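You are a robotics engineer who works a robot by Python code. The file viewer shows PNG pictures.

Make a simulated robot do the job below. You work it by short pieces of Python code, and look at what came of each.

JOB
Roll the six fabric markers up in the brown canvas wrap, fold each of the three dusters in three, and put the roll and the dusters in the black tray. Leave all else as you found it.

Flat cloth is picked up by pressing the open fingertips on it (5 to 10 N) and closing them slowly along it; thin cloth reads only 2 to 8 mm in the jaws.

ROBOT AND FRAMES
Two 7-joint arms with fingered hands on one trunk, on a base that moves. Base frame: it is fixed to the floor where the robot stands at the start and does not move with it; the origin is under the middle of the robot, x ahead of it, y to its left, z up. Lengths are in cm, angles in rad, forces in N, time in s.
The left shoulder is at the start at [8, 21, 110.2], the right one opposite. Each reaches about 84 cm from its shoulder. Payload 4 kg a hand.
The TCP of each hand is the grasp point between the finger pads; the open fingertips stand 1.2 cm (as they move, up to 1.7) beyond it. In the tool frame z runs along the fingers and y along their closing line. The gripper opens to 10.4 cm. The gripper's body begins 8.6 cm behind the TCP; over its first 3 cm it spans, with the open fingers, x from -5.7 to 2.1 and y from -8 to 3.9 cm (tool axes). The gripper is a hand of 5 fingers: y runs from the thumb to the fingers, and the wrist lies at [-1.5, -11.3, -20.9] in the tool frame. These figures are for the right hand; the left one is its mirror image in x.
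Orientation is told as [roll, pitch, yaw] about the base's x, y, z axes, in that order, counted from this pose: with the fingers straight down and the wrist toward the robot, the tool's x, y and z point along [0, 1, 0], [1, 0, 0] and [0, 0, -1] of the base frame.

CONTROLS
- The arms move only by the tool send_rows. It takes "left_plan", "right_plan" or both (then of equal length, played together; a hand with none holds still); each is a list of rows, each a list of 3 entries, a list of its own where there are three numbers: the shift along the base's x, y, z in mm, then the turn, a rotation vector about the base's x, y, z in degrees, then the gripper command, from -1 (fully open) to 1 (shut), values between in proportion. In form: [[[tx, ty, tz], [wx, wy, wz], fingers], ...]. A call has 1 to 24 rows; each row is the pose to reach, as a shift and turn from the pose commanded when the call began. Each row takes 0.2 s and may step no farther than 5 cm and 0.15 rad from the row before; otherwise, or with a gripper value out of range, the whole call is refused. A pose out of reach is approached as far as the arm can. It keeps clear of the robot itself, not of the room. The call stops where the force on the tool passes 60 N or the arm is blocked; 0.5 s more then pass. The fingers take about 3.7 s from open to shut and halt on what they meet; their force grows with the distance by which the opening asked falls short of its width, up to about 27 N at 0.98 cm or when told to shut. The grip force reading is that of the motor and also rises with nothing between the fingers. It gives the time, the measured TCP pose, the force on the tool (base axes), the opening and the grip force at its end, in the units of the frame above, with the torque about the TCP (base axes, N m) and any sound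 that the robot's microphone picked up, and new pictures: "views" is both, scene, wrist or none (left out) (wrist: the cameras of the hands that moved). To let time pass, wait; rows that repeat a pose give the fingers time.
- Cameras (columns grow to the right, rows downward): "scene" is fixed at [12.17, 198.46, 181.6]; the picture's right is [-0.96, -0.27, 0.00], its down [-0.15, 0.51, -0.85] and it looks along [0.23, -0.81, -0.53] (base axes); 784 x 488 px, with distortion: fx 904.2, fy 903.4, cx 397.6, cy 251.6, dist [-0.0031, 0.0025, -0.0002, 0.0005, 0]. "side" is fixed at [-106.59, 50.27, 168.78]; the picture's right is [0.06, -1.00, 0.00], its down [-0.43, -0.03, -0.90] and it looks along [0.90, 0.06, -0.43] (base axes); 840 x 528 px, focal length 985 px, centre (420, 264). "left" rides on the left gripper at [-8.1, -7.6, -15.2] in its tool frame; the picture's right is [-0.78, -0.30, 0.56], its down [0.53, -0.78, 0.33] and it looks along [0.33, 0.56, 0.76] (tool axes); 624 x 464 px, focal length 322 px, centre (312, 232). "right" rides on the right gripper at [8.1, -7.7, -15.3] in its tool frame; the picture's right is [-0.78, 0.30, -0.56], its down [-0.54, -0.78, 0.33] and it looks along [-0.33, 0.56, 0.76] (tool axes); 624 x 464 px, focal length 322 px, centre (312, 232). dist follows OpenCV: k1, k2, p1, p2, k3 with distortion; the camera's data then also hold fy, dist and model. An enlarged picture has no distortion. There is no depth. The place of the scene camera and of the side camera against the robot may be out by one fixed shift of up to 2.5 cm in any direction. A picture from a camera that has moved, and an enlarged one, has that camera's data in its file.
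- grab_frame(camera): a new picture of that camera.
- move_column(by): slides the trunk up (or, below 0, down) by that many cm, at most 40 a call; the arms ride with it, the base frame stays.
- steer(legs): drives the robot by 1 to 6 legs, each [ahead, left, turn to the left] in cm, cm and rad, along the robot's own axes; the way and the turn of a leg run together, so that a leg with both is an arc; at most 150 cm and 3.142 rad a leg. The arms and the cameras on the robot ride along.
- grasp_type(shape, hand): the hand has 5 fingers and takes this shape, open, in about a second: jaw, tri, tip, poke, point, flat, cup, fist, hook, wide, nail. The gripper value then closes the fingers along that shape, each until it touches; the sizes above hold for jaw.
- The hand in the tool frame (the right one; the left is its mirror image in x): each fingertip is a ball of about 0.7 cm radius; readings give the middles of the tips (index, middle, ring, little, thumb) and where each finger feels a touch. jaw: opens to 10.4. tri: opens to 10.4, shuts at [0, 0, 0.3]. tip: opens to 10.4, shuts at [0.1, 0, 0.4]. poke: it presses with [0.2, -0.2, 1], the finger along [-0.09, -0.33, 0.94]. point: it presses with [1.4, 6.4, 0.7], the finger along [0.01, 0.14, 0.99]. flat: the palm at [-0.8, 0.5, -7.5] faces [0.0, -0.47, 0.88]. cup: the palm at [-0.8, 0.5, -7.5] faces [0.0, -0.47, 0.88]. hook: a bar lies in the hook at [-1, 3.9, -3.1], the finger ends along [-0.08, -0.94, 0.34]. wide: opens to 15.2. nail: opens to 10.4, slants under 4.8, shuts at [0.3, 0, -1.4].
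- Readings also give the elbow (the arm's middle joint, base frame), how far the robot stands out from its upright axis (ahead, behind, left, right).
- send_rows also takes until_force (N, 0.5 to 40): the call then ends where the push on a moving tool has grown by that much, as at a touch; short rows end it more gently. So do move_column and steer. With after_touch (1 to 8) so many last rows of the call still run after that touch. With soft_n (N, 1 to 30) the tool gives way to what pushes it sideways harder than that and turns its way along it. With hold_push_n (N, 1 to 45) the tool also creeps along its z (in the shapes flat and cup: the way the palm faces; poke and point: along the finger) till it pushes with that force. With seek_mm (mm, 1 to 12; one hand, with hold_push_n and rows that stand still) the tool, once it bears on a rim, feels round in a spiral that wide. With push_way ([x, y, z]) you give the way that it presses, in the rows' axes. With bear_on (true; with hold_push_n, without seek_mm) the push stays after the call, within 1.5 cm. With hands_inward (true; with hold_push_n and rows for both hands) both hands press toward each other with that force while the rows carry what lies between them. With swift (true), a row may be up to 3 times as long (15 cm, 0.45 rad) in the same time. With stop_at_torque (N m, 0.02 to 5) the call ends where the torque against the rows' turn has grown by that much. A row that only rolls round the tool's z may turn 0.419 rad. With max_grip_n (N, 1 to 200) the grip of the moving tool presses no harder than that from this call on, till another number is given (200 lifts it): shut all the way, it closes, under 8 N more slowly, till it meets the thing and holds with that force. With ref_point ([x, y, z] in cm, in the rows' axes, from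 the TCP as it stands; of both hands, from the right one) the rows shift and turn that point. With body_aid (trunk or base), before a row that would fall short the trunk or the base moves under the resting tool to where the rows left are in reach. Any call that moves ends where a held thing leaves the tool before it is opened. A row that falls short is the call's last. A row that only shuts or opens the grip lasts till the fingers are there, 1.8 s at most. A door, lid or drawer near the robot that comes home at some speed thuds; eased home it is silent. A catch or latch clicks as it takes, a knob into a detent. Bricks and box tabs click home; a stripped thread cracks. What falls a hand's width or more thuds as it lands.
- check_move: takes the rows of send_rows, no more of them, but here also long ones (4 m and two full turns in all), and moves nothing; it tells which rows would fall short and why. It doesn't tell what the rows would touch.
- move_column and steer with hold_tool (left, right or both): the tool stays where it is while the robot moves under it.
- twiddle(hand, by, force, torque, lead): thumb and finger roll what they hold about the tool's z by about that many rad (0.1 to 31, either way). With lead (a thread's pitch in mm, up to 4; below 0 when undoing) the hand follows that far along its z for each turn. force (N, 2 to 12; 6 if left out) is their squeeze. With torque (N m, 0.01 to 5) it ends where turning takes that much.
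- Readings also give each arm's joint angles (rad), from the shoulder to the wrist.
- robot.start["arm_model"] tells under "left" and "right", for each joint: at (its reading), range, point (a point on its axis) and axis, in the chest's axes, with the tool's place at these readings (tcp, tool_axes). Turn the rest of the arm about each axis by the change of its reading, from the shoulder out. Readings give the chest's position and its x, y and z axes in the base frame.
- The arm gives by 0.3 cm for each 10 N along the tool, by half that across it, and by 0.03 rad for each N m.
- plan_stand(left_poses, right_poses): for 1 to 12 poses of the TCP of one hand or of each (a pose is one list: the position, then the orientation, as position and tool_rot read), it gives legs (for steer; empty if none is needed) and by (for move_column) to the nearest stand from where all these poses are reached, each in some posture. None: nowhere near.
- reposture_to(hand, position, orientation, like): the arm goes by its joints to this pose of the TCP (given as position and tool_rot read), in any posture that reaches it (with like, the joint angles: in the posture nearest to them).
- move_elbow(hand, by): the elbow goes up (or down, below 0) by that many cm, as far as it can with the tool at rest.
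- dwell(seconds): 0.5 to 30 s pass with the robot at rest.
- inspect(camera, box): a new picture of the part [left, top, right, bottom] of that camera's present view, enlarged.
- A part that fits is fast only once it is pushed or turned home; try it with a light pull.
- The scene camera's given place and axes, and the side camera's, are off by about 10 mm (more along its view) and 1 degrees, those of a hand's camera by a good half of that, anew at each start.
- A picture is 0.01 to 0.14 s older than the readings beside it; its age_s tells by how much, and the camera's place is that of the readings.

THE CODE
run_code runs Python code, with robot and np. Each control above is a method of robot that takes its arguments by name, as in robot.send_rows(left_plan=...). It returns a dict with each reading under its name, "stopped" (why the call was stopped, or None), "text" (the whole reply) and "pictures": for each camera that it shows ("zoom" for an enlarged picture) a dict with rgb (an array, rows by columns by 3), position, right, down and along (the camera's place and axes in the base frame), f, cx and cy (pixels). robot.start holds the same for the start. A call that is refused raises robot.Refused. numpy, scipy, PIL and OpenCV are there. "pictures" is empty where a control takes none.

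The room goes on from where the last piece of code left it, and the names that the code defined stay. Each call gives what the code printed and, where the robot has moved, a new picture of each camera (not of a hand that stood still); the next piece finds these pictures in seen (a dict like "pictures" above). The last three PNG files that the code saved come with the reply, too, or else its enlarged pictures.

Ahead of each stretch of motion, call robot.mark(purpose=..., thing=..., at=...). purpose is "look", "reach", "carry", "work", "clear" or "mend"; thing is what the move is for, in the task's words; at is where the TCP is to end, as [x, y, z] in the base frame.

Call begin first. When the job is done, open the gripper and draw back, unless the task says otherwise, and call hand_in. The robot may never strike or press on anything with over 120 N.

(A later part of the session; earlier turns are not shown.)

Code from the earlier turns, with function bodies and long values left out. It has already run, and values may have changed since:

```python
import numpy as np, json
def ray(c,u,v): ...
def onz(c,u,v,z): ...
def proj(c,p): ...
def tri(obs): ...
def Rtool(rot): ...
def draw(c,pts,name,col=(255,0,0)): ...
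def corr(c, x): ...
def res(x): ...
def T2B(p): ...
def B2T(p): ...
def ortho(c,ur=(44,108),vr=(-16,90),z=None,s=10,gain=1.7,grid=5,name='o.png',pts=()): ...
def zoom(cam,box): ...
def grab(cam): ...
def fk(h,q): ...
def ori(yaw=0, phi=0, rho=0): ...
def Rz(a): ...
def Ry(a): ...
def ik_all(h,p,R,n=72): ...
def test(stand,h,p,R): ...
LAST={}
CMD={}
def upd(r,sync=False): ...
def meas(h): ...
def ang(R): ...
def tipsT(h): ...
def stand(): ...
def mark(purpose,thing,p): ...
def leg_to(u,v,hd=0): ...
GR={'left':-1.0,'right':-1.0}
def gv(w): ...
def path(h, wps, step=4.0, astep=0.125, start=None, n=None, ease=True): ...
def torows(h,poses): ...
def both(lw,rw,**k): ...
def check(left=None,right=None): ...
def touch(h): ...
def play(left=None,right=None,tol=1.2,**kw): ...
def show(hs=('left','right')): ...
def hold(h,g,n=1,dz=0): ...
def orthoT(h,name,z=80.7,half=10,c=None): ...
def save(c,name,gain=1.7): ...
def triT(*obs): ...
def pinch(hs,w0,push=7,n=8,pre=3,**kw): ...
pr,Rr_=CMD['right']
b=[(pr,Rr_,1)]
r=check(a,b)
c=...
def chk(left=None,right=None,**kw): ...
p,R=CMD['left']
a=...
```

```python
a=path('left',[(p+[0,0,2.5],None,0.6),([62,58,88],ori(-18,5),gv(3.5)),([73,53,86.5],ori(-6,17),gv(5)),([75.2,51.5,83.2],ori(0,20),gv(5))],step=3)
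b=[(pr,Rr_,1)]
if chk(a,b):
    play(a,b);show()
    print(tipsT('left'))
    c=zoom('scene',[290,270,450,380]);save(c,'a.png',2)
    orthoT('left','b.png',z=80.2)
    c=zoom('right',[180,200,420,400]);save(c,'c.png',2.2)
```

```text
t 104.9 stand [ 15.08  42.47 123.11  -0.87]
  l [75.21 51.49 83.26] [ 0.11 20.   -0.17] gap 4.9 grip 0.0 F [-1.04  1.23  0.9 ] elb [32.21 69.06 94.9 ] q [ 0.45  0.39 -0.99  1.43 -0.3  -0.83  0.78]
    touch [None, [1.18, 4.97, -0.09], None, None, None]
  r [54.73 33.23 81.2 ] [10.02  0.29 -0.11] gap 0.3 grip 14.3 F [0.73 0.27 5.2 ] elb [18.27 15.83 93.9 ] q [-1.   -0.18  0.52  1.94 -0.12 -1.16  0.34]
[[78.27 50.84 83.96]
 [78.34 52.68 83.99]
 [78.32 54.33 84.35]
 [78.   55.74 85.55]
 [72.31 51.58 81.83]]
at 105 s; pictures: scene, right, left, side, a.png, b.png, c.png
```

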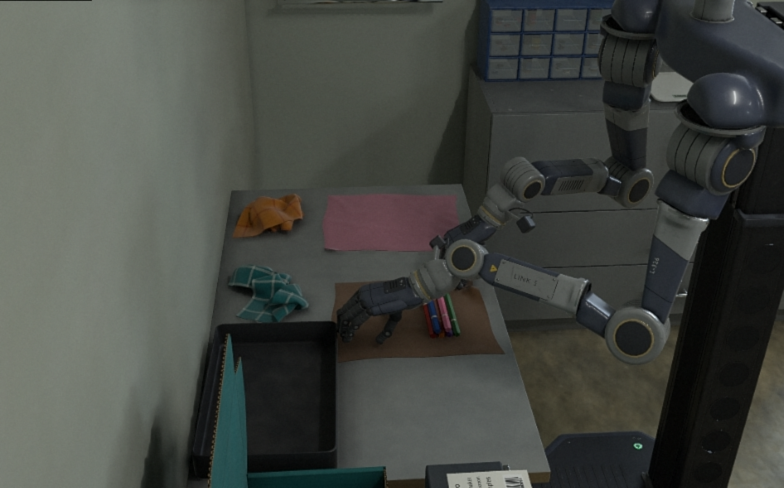

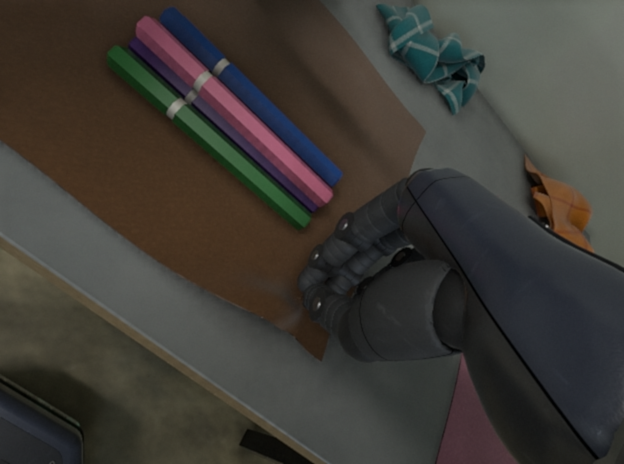

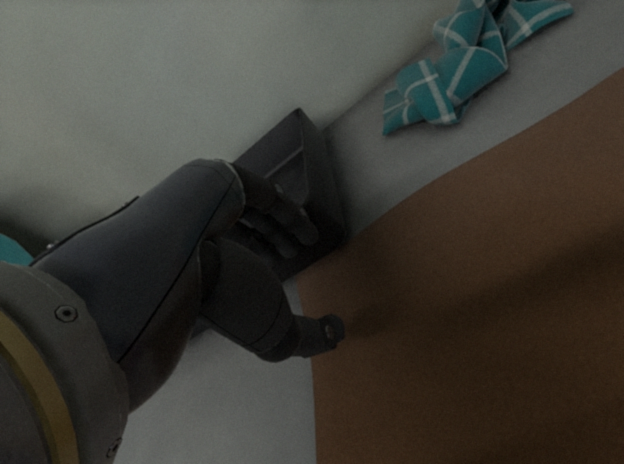

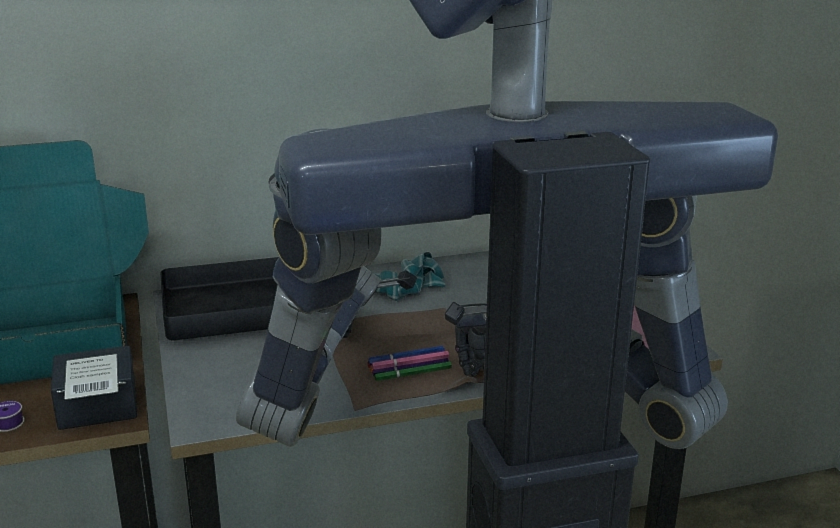

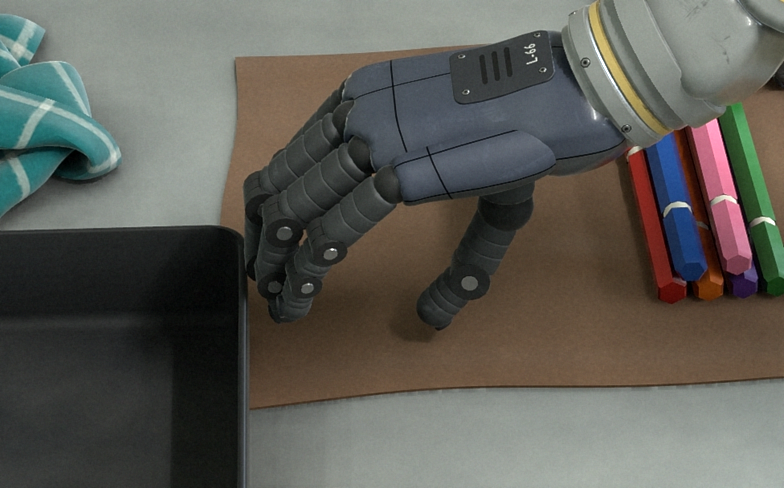

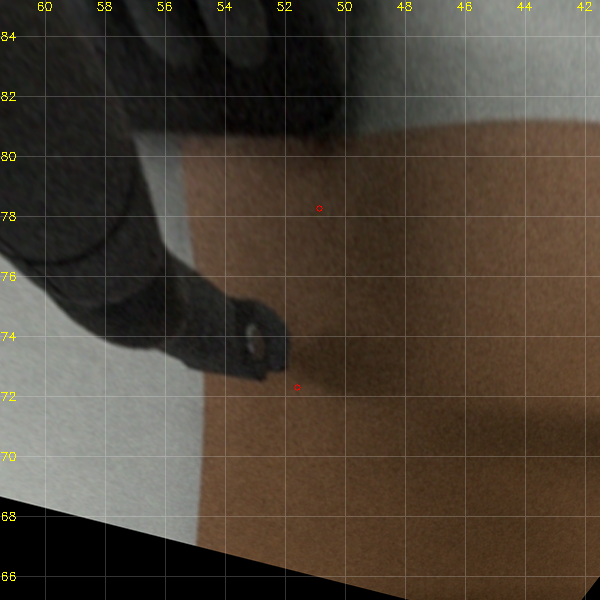

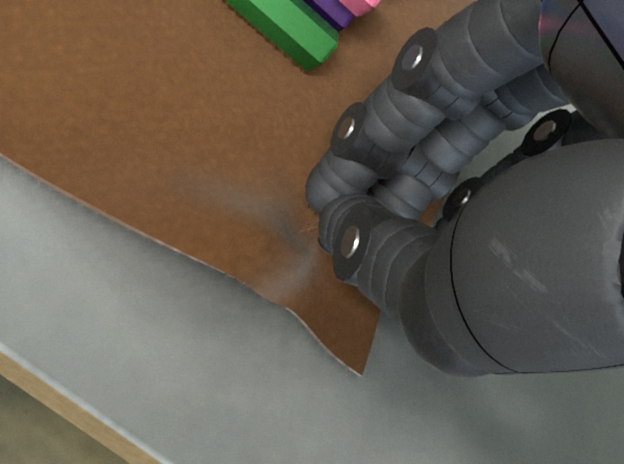

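```python
R=CMD['left'][1]
a=[(np.array([75.2,51.5,82.6]),R,gv(5)),(np.array([75.2,51.5,82.15]),R,gv(5)),(np.array([75.2,51.5,82.15]),R,gv(5))]
a+=[(np.array([75.2+0.47*d,51.5,82.15+0.17*d]),R,gv(5+d)) for d in (0.4,0.8,1.2,1.5)]
play(a);show(['left']);print(tipsT('left'))
c=zoom('scene',[290,270,450,380]);save(c,'a.png',2)
orthoT('left','b.png',z=80.1)
```

```text
t 106.8 stand [ 15.09  42.47 123.11  -0.87]
  l [75.98 51.53 82.67] [ 0.11 19.88 -0.29] gap 6.79 grip 0.1 F [0.42 1.44 5.1 ] elb [32.88 69.14 95.2 ] q [ 0.43  0.41 -0.98  1.39 -0.3  -0.81  0.8 ]
    touch [None, [1.14, 5.93, -0.23], None, None, None]
[[79.79 50.93 83.59]
 [80.08 52.62 83.74]
 [79.73 54.37 84.  ]
 [79.48 55.84 85.17]
 [72.15 51.57 81.  ]]
at 107 s; pictures: scene, left, side, a.png, b.png
```

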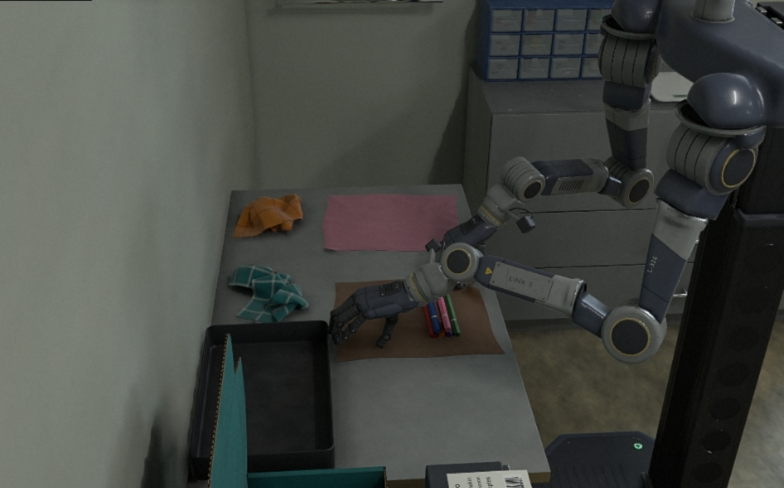

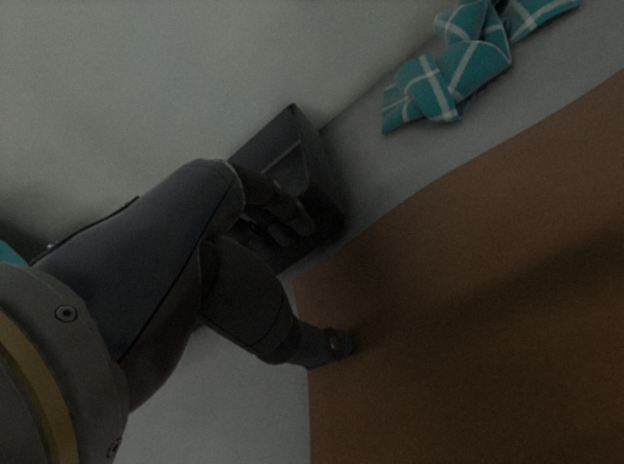

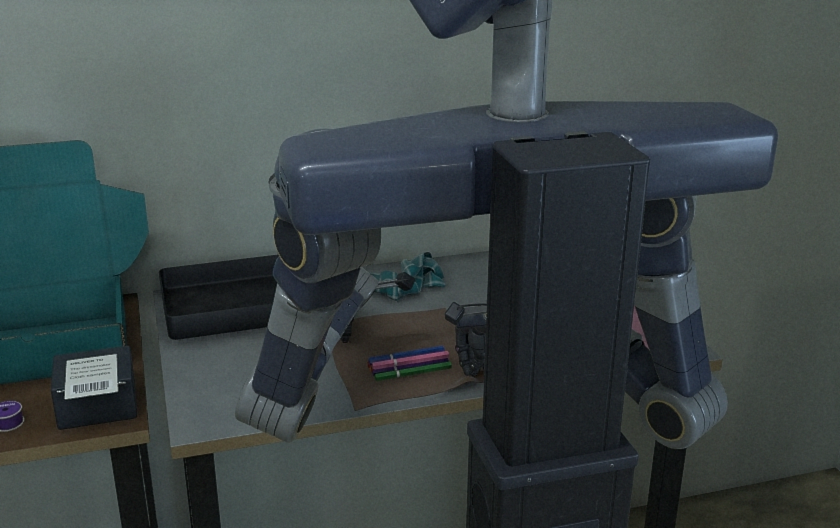

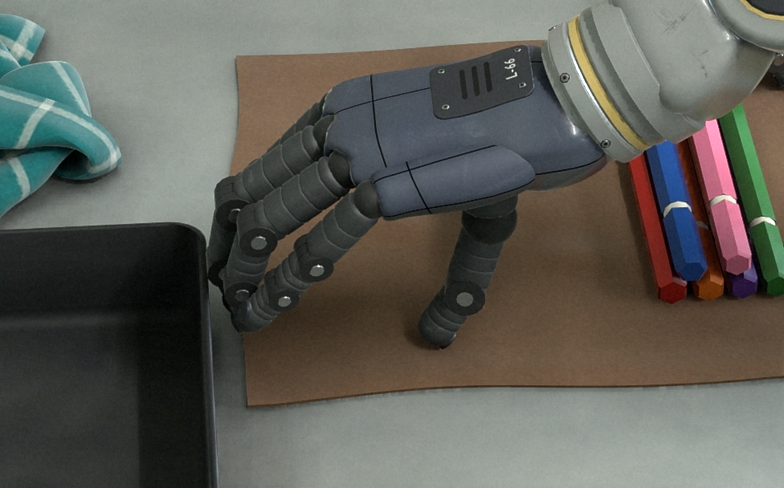

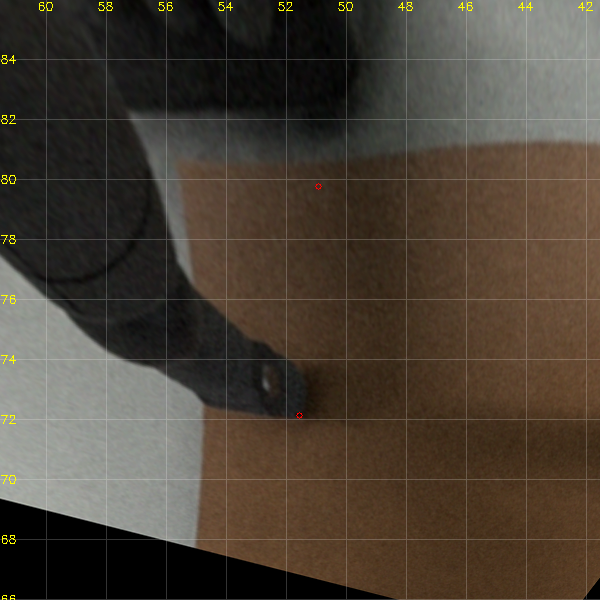

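```python
mark('mend','brown canvas wrap',[53.8,52.4,81.3])
p,R=CMD['left']
a=path('left',[(p+[-0.8,0,1.5],None,gv(6)),([70,54,87.5],ori(-10,15),gv(5)),([56,54,87],ori(-36,3),gv(4.5)),([53.8,52.4,83.5],ori(-40,1)),([53.8,52.4,81.7],)],step=3)
if chk(a):
    play(a)
    play(hold('left',gv(4.5),6),hold_push_n=9);show(['left']);print(tipsT('left'),LAST['left_wrist_torque'])
    orthoT('left','b.png',z=80.1)
```

```text
> ['left_mean force: [-0.47, 1.61, 7.07]', 'right_mean force: [1.18, 1.15, 5.32]']
t 110.9 stand [ 15.08  42.47 123.18  -0.87]
  l [53.75 52.42 81.27] [-39.77   0.57   0.17] gap 4.53 grip 0.0 F [-0.23  2.    8.3 ] elb [17.18 55.14 94.89] q [ 1.07 -0.3  -0.94  1.93  0.26 -1.32 -0.9 ]
[[55.55 50.04 80.89]
 [56.74 51.37 80.95]
 [57.93 52.57 81.22]
 [58.98 53.67 82.56]
 [51.34 54.43 80.94]] [-0.06, 0.13, 0.1]
at 111 s; pictures: scene, left, side, b.png
```

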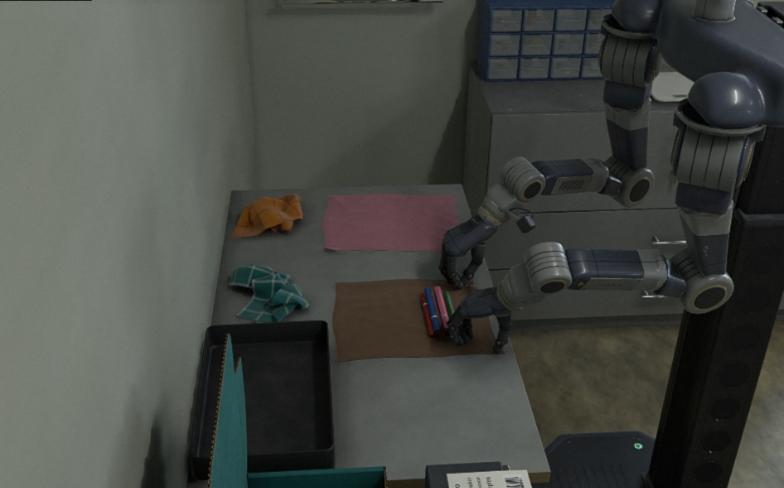

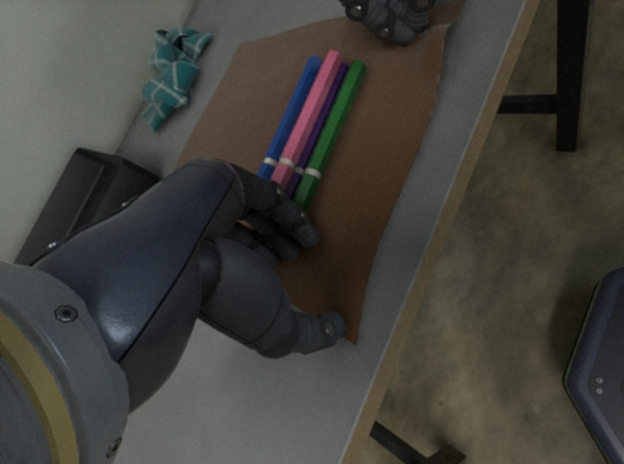

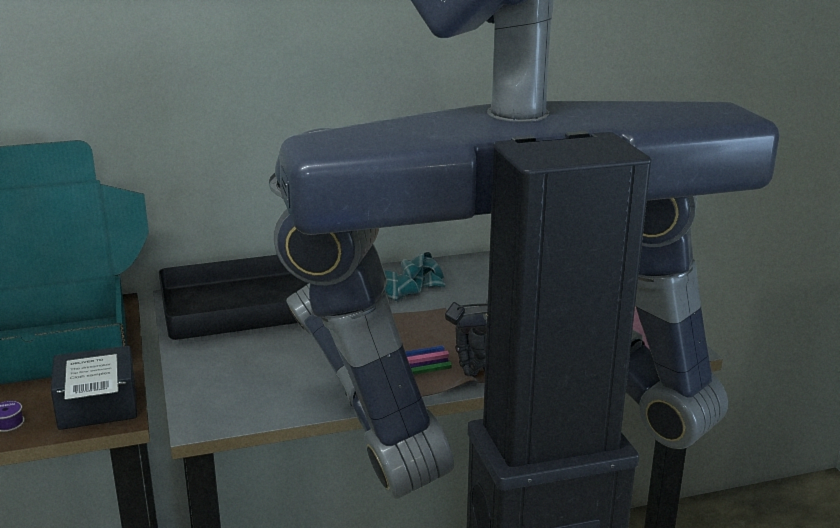

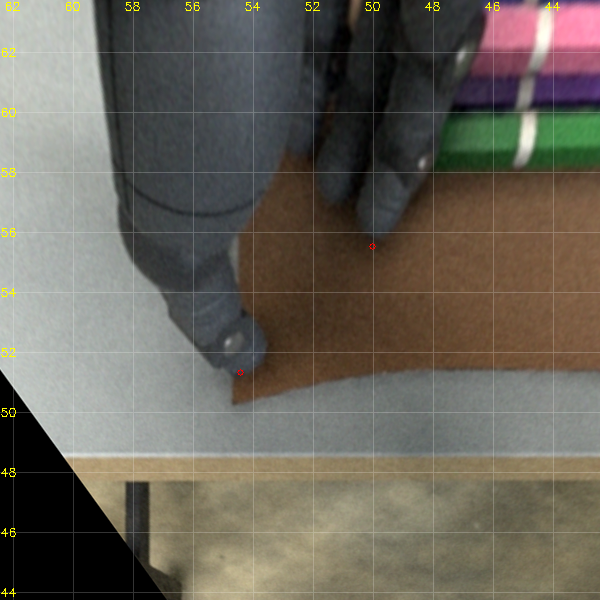

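```python
p,R=CMD['left'];d=R[:,1]
a=[(p,R,gv(4.5))]+[(p+d*0.15*(4.5-w),R,gv(w)) for w in np.linspace(4.5,1.8,9)[1:]]
play(a,hold_push_n=9);show(['left']);print(np.array(LAST['left_fingertips']))
c=zoom('left',[200,190,440,390]);save(c,'c.png',2.2)
c=zoom('scene',[440,300,540,370]);save(c,'a.png',2)
```

```text
t 114.0 stand [ 15.08  42.47 123.18  -0.87]
  l [54.21 51.97 81.06] [-39.88   1.6    0.  ] gap 1.84 grip 5.2 F [ 0.97 -0.25  7.6 ] elb [17.22 55.24 94.9 ] q [ 1.07 -0.3  -0.95  1.92  0.27 -1.3  -0.9 ]
[[-0.63  1.3   0.28]
 [ 1.1   1.56  0.23]
 [ 2.79  1.22  0.05]
 [ 4.33  1.37 -1.26]
 [-0.09 -0.44 -0.05]]
at 114 s; pictures: scene, left, side, c.png, a.png
```

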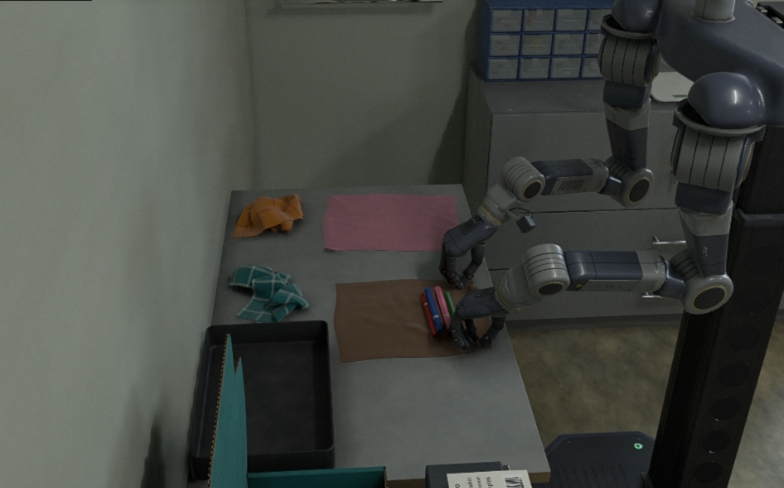

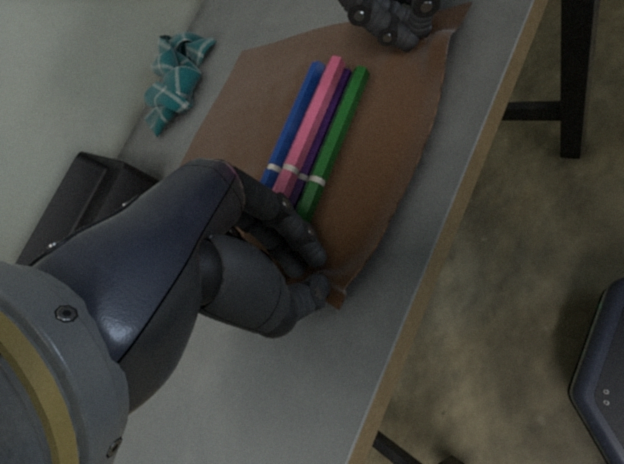

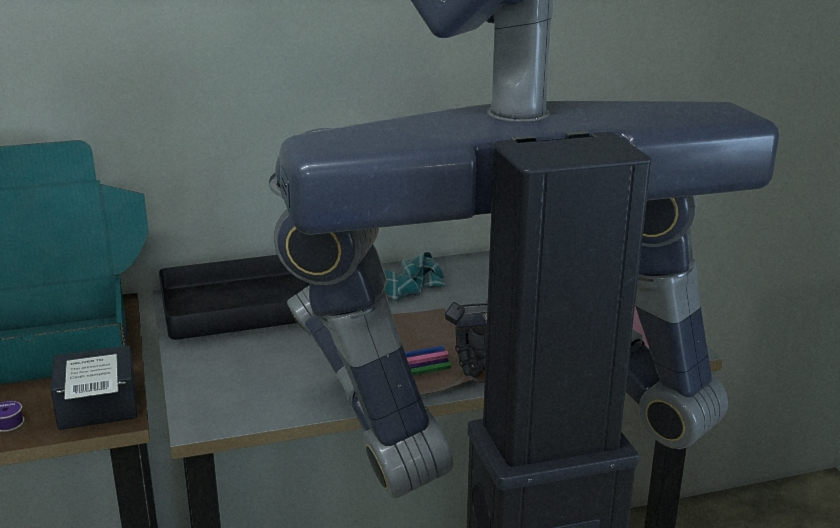

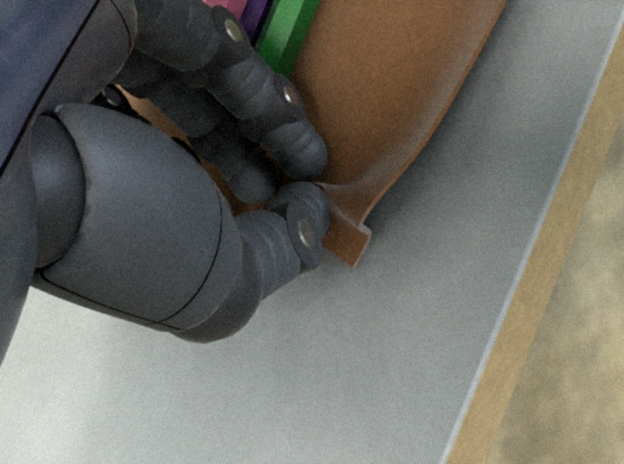

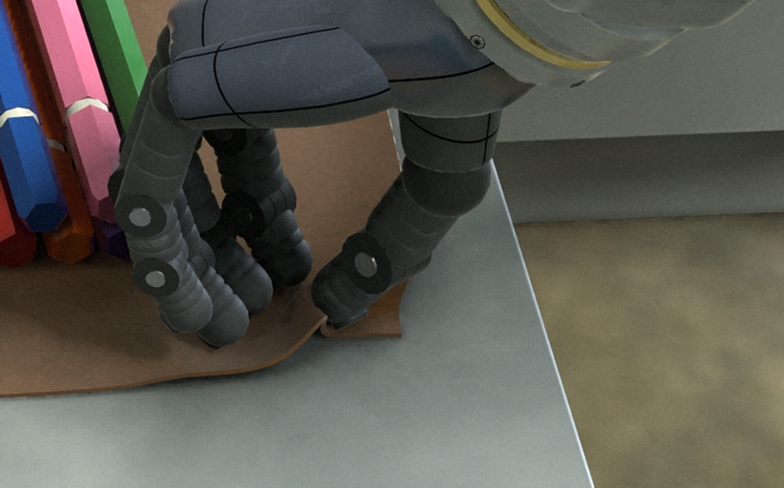

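```python
p,R=CMD['left']
a=[(p,R,gv(w)) for w in (1.8,1.3,0.8,0.3,0,0)]
play(a,hold_push_n=7);show(['left']);print(np.array(LAST['left_fingertips']))
mark('work','brown canvas wrap',[54.6,33.3,83.2])
a,b=both([([54.3,52.2,83.2],None,1)],[([54.6,33.3,83.2],None,1)],step=0.7)
play(a,b);show()
c=zoom('left',[200,170,440,370]);save(c,'c.png',2.2)
c=zoom('right',[180,180,420,380]);save(c,'b.png',2.2)
c=zoom('scene',[420,260,540,370]);save(c,'a.png',2)
```

```text
> ['left_mean force: [1.97, 0.62, 7.16]', 'right_mean force: [0.75, 1.68, 5.32]']
t 116.3 stand [ 15.08  42.47 123.18  -0.87]
  l [54.18 51.97 81.15] [-39.88   1.6   -0.11] gap 0.62 grip 14.7 F [ 2.82 -1.02  7.2 ] elb [17.22 55.24 94.9 ] q [ 1.07 -0.3  -0.95  1.92  0.27 -1.3  -0.9 ]
[[-0.61  1.01  0.43]
 [ 1.13  0.78  0.23]
 [ 2.84  0.6  -0.01]
 [ 4.19  0.8  -1.21]
 [-0.09  0.22 -0.17]]
t 117.6 stand [ 15.08  42.47 123.17  -0.87]
  l [54.22 52.36 82.86] [-39.88   0.97   0.11] gap 0.57 grip 14.9 F [ 0.81  1.94 -1.7 ] elb [17.72 56.33 94.5 ] q [ 1.08 -0.26 -0.98  1.97  0.27 -1.36 -0.84]
  r [54.64 33.32 83.18] [10.02  0.23 -0.11] gap 0.28 grip 15.1 F [ 0.09 -0.35 -0.3 ] elb [18.64 16.55 93.8 ] q [-1.   -0.15  0.53  1.99 -0.12 -1.24  0.32]
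at 118 s; pictures: scene, right, left, side, c.png, b.png, a.png
```

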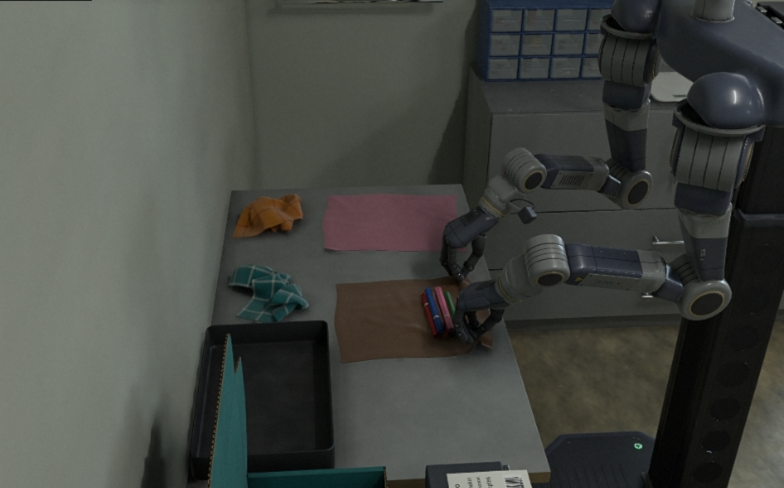

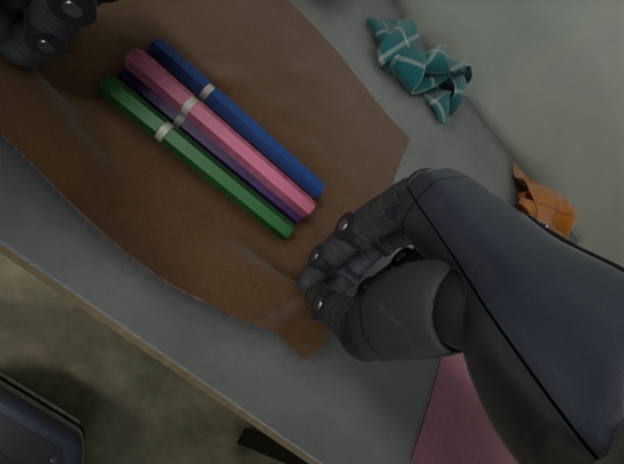

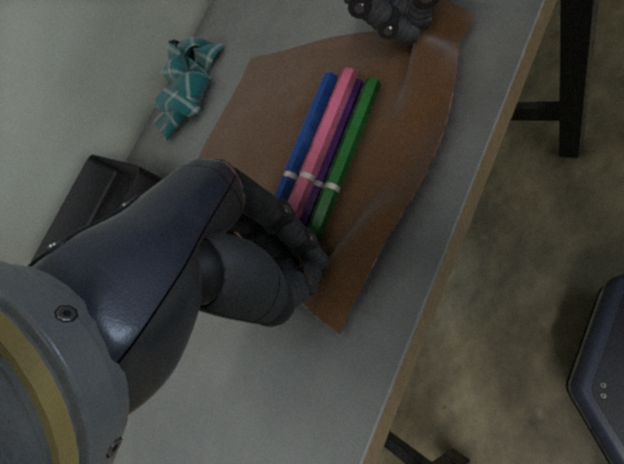

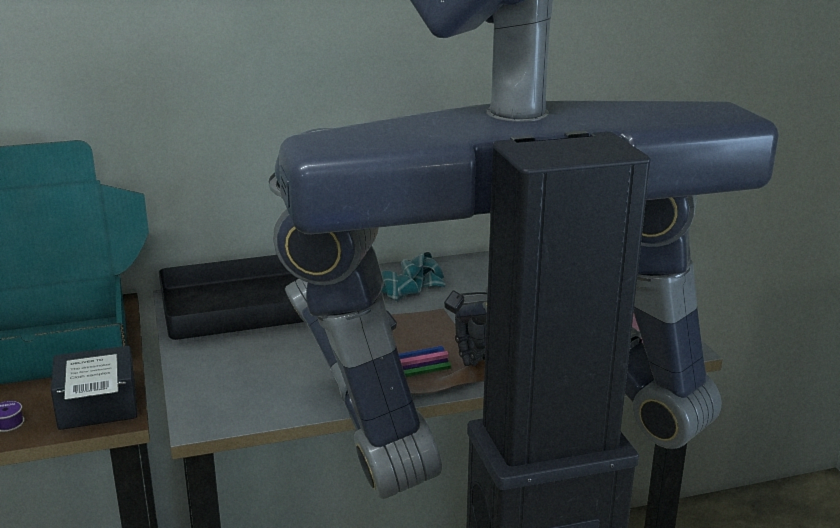

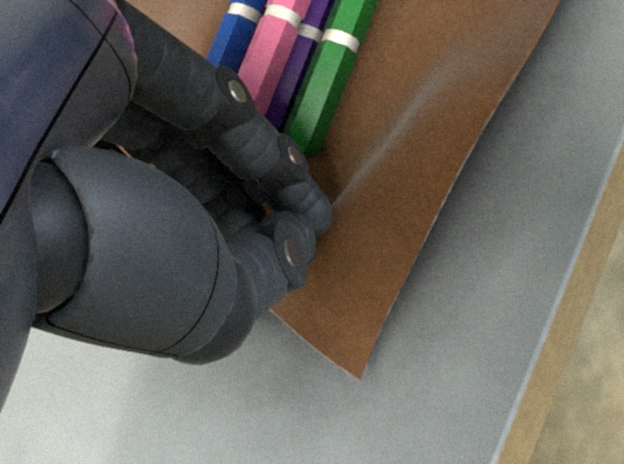

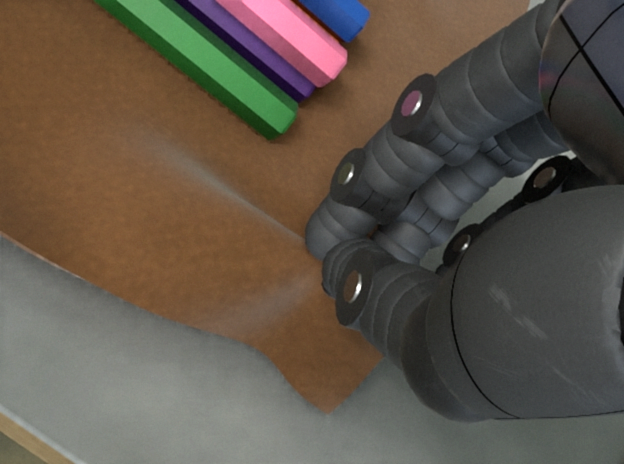

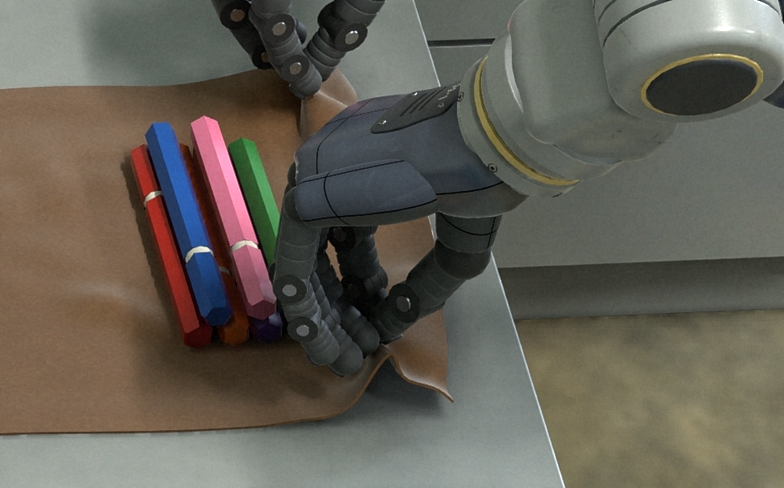

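```python
mark('mend','brown canvas wrap',[52.4,33.5,84])
a,b=both([([54.0,52.5,81.6],None,1)],[([54.3,33.2,81.6],None,1)],step=0.8)
play(a,b)
play(hold('left',gv(2.2)),hold('right',gv(2.2)))
a,b=both([([54,52.5,84],None,gv(2.6)),([52.3,51.5,85],ori(-85),gv(3)),([52.3,51.5,84],ori(-90))],[([54.3,33.2,84],None,gv(2.6)),([52.4,33.5,85],ori(82),gv(3)),([52.4,33.5,84],ori(90))])
if chk(a,b):
    play(a,b);show()
    orthoT('left','b.png',z=80.15);orthoT('right','c.png',z=80.15)
    c=zoom('side',[330,330,500,437]);save(c,'a.png',2)
```

```text
> ['left_mean force: [0.89, 1.33, 1.97]', 'right_mean force: [-0.22, 0.53, 0.76]']
t 123.1 stand [ 15.08  42.47 123.15  -0.87]
  l [52.24 51.7  83.59] [-89.96  -0.52   0.  ] gap 2.88 grip 0.0 F [1.36 1.1  0.3 ] elb [26.39 70.   94.  ] q [ 0.94  0.27 -1.11  1.75  0.87 -1.67 -1.2 ]
  r [52.38 33.55 83.93] [90.01  0.29  0.  ] gap 3.06 grip 0.0 F [0.46 1.85 2.1 ] elb [26.03 26.1  93.7 ] q [-0.76  0.23  0.83  1.73  0.51 -1.9  -1.48]
at 123 s; pictures: scene, right, left, side, b.png, c.png, a.png
```

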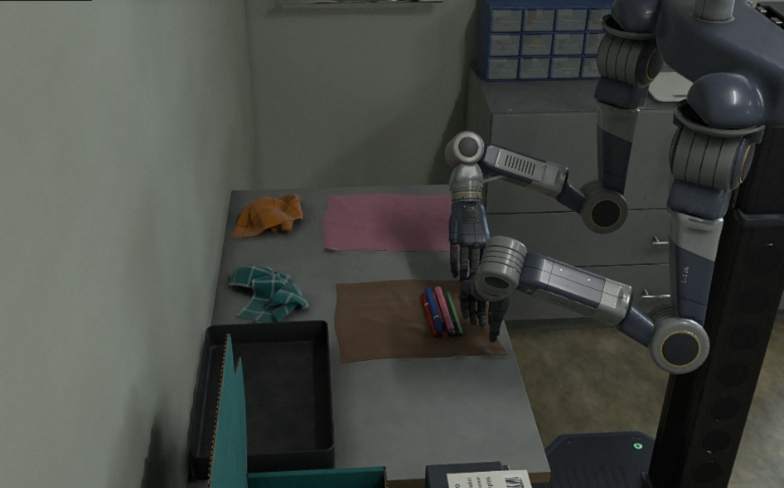

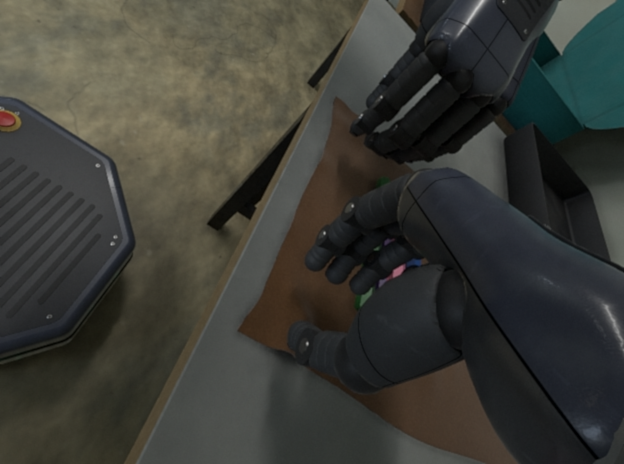

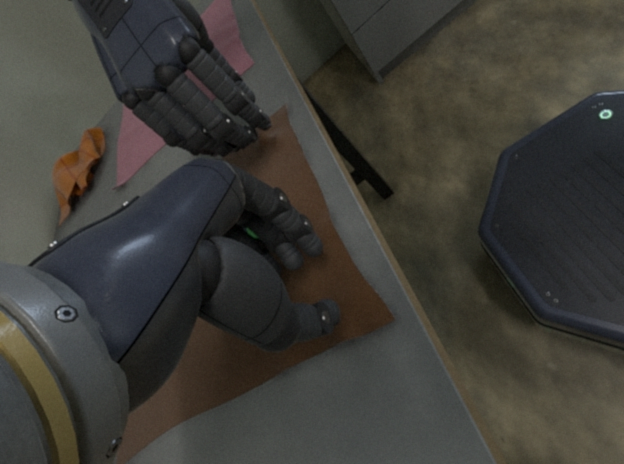

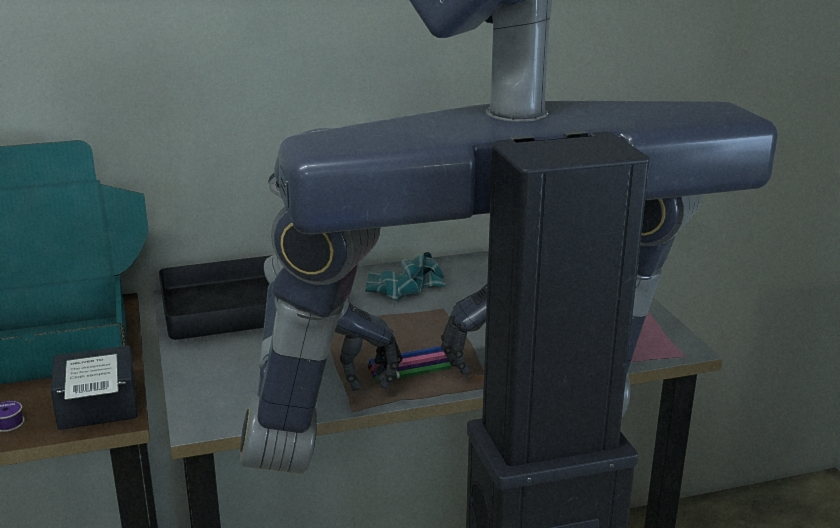

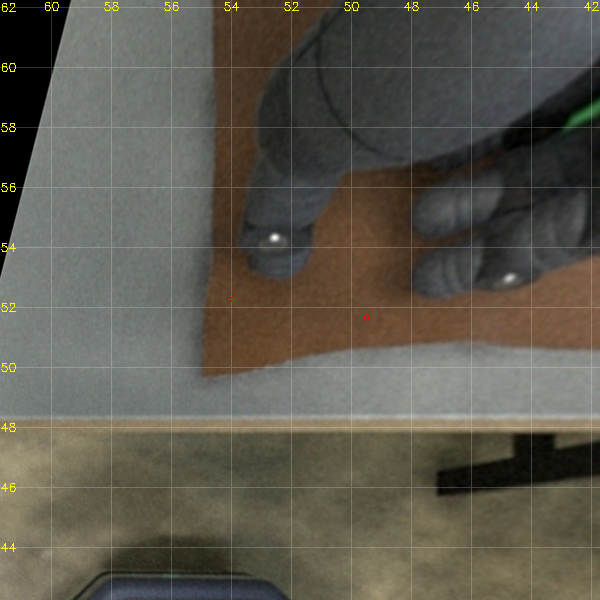

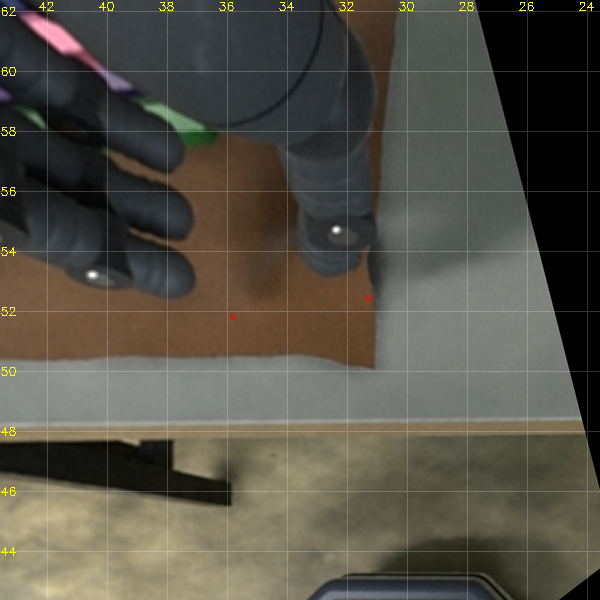

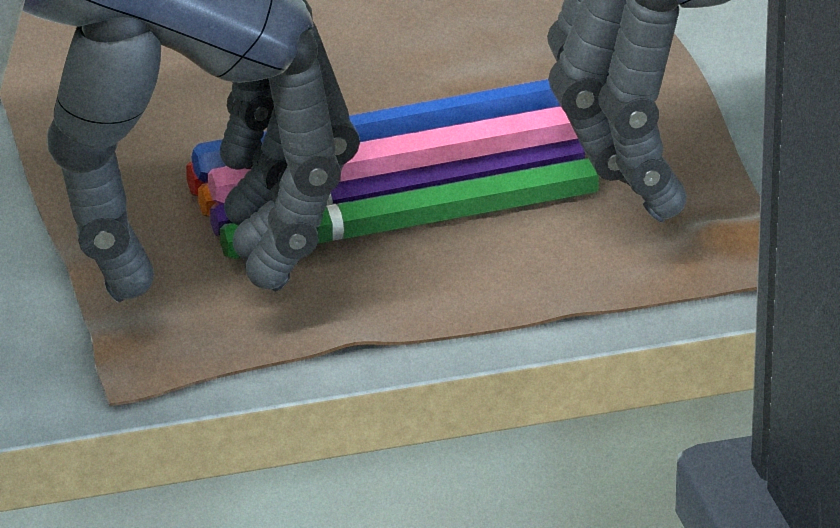

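```python
mark('mend','brown canvas wrap',[51.9,34.3,81.3])
a,b=both([([51.8,51.4,82.6],ori(-90,1.2)),([51.8,51.4,81.5],)],[([51.9,34.3,82.6],ori(90,0.7)),([51.9,34.3,81.6],)],step=1)
play(a,b)
ok=pinch(['left','right'],3.0,push=8,n=8,pre=4)
if not ok:
    play(hold('left',1,3),hold('right',1,3),hold_push_n=7)
show()
for h in ['left','right']:print(np.array(LAST[h+'_fingertips'])[[0,1,4]])
c=zoom('left',[220,190,440,370]);save(c,'c.png',2.2)
c=zoom('right',[190,200,410,380]);save(c,'b.png',2.2)
c=zoom('side',[330,330,500,437]);save(c,'a.png',2)
```

```text
!! left off by 0.39 0.004
!! right off by 0.39 0.01
  > ['left_mean force: [-0.43, 1.57, 6.33]', 'right_mean force: [1.11, -0.13, 4.63]', 'stopped in row 6 (right hand): the held thing left the tool; the commanded pose is now the measured one']
  > ['left_mean force: [-0.42, 0.04, 7.25]', 'right_mean force: [0.92, -0.63, 6.2]']
t 128.8 stand [ 15.08  42.47 123.16  -0.87]
  l [51.71 51.36 81.12] [-90.07   1.38   0.11] gap 0.6 grip 14.9 F [-1.08 -0.04  7.6 ] elb [24.66 68.18 93.5 ] q [ 1.    0.19 -1.11  1.7   0.84 -1.64 -1.32]
  r [52.   34.52 81.21] [89.89  1.09 -0.4 ] gap 0.0 grip 14.7 F [1.12 0.45 6.7 ] elb [24.51 24.84 93.4 ] q [-0.79  0.17  0.82  1.68  0.55 -1.78 -1.49]
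[[-0.59  0.84  0.31]
 [ 1.13  0.57  0.19]
 [ 0.02  0.06 -0.12]]
[[ 0.69  0.27  0.36]
 [-1.1   0.07  0.45]
 [-0.03 -0.22  0.22]]
at 129 s; pictures: scene, right, left, side, c.png, b.png, a.png
```

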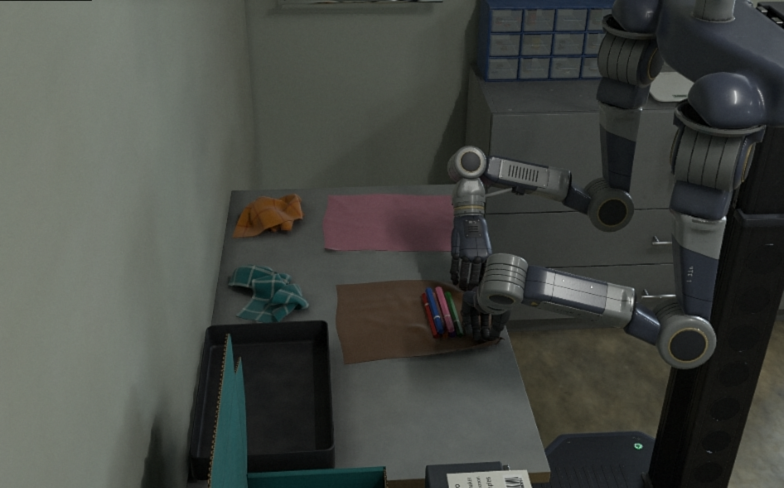

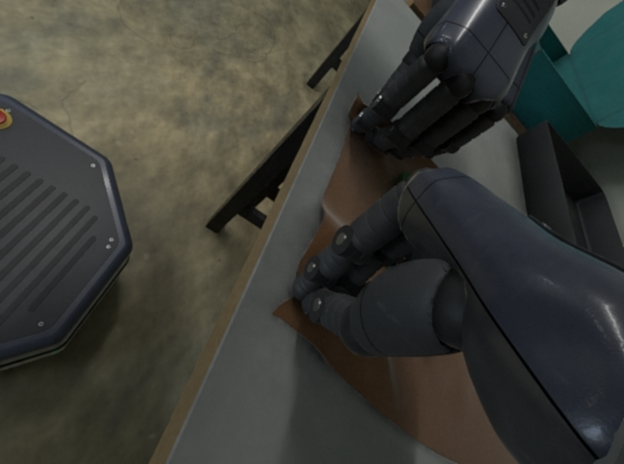

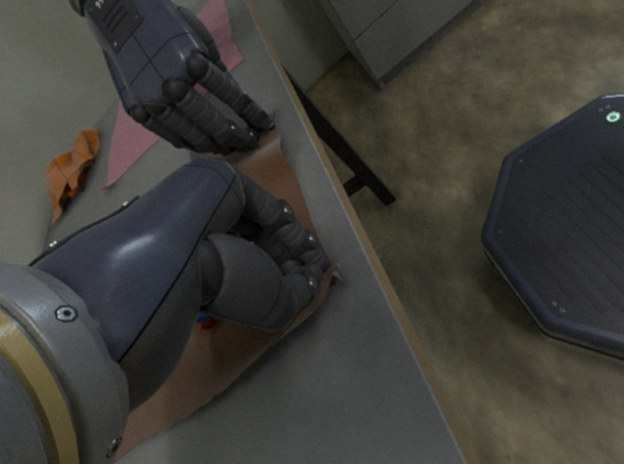

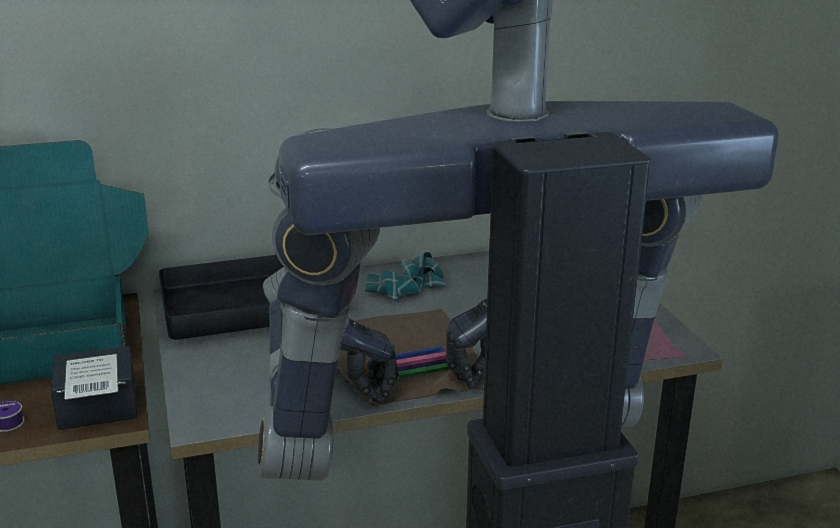

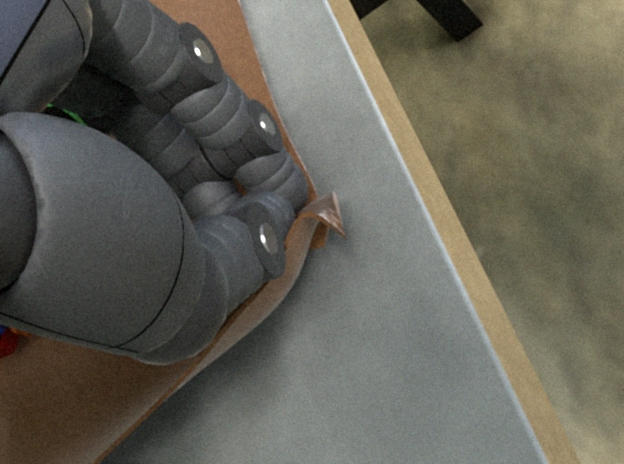

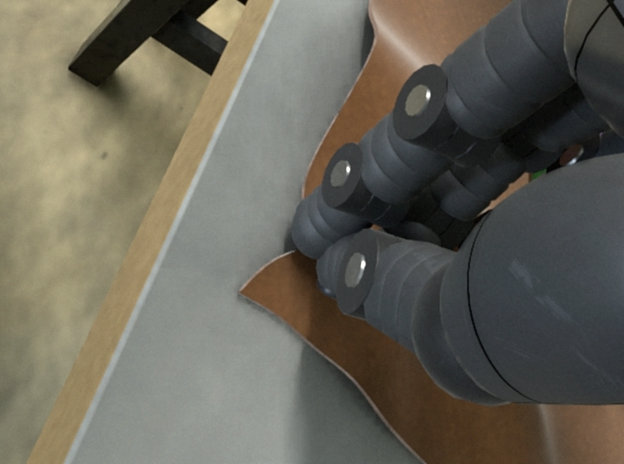

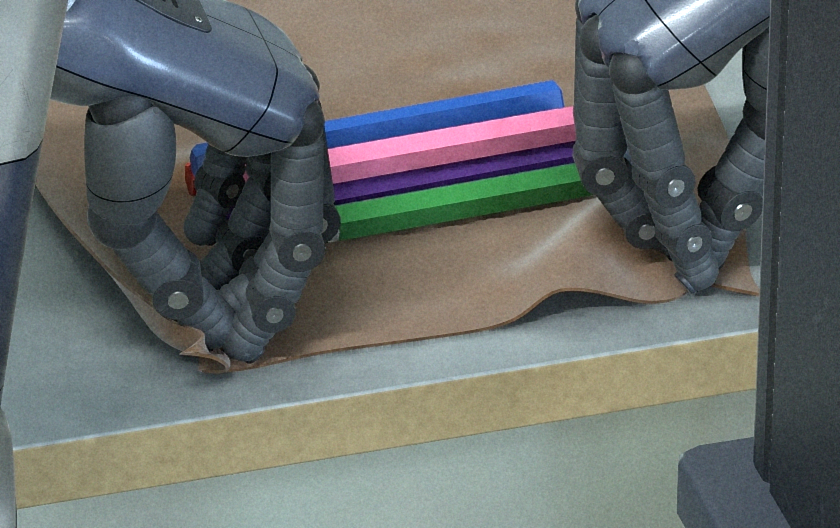

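```python
mark('mend','brown canvas wrap',[52.2,35,81.3])
p,R=CMD['right']
b=path('right',[(p+[0,0,1.2],None,1),(p+[0.2,0.2,1.8],ori(90,0),0.8)],step=0.7)
play(right=b);show(['right'])
orthoT('right','c.png',z=80.15,half=8)
c=zoom('side',[330,330,500,437]);save(c,'a.png',2)
```

```text
t 130.1 stand [ 15.08  42.47 123.16  -0.87]
  r [52.17 34.68 82.73] [89.89  0.11 -0.  ] gap 1.06 grip 0.0 F [-0.58 -1.6  -1.3 ] elb [25.29 25.52 93.5 ] q [-0.78  0.21  0.81  1.71  0.52 -1.83 -1.45]
at 130 s; pictures: scene, right, side, c.png, a.png
```

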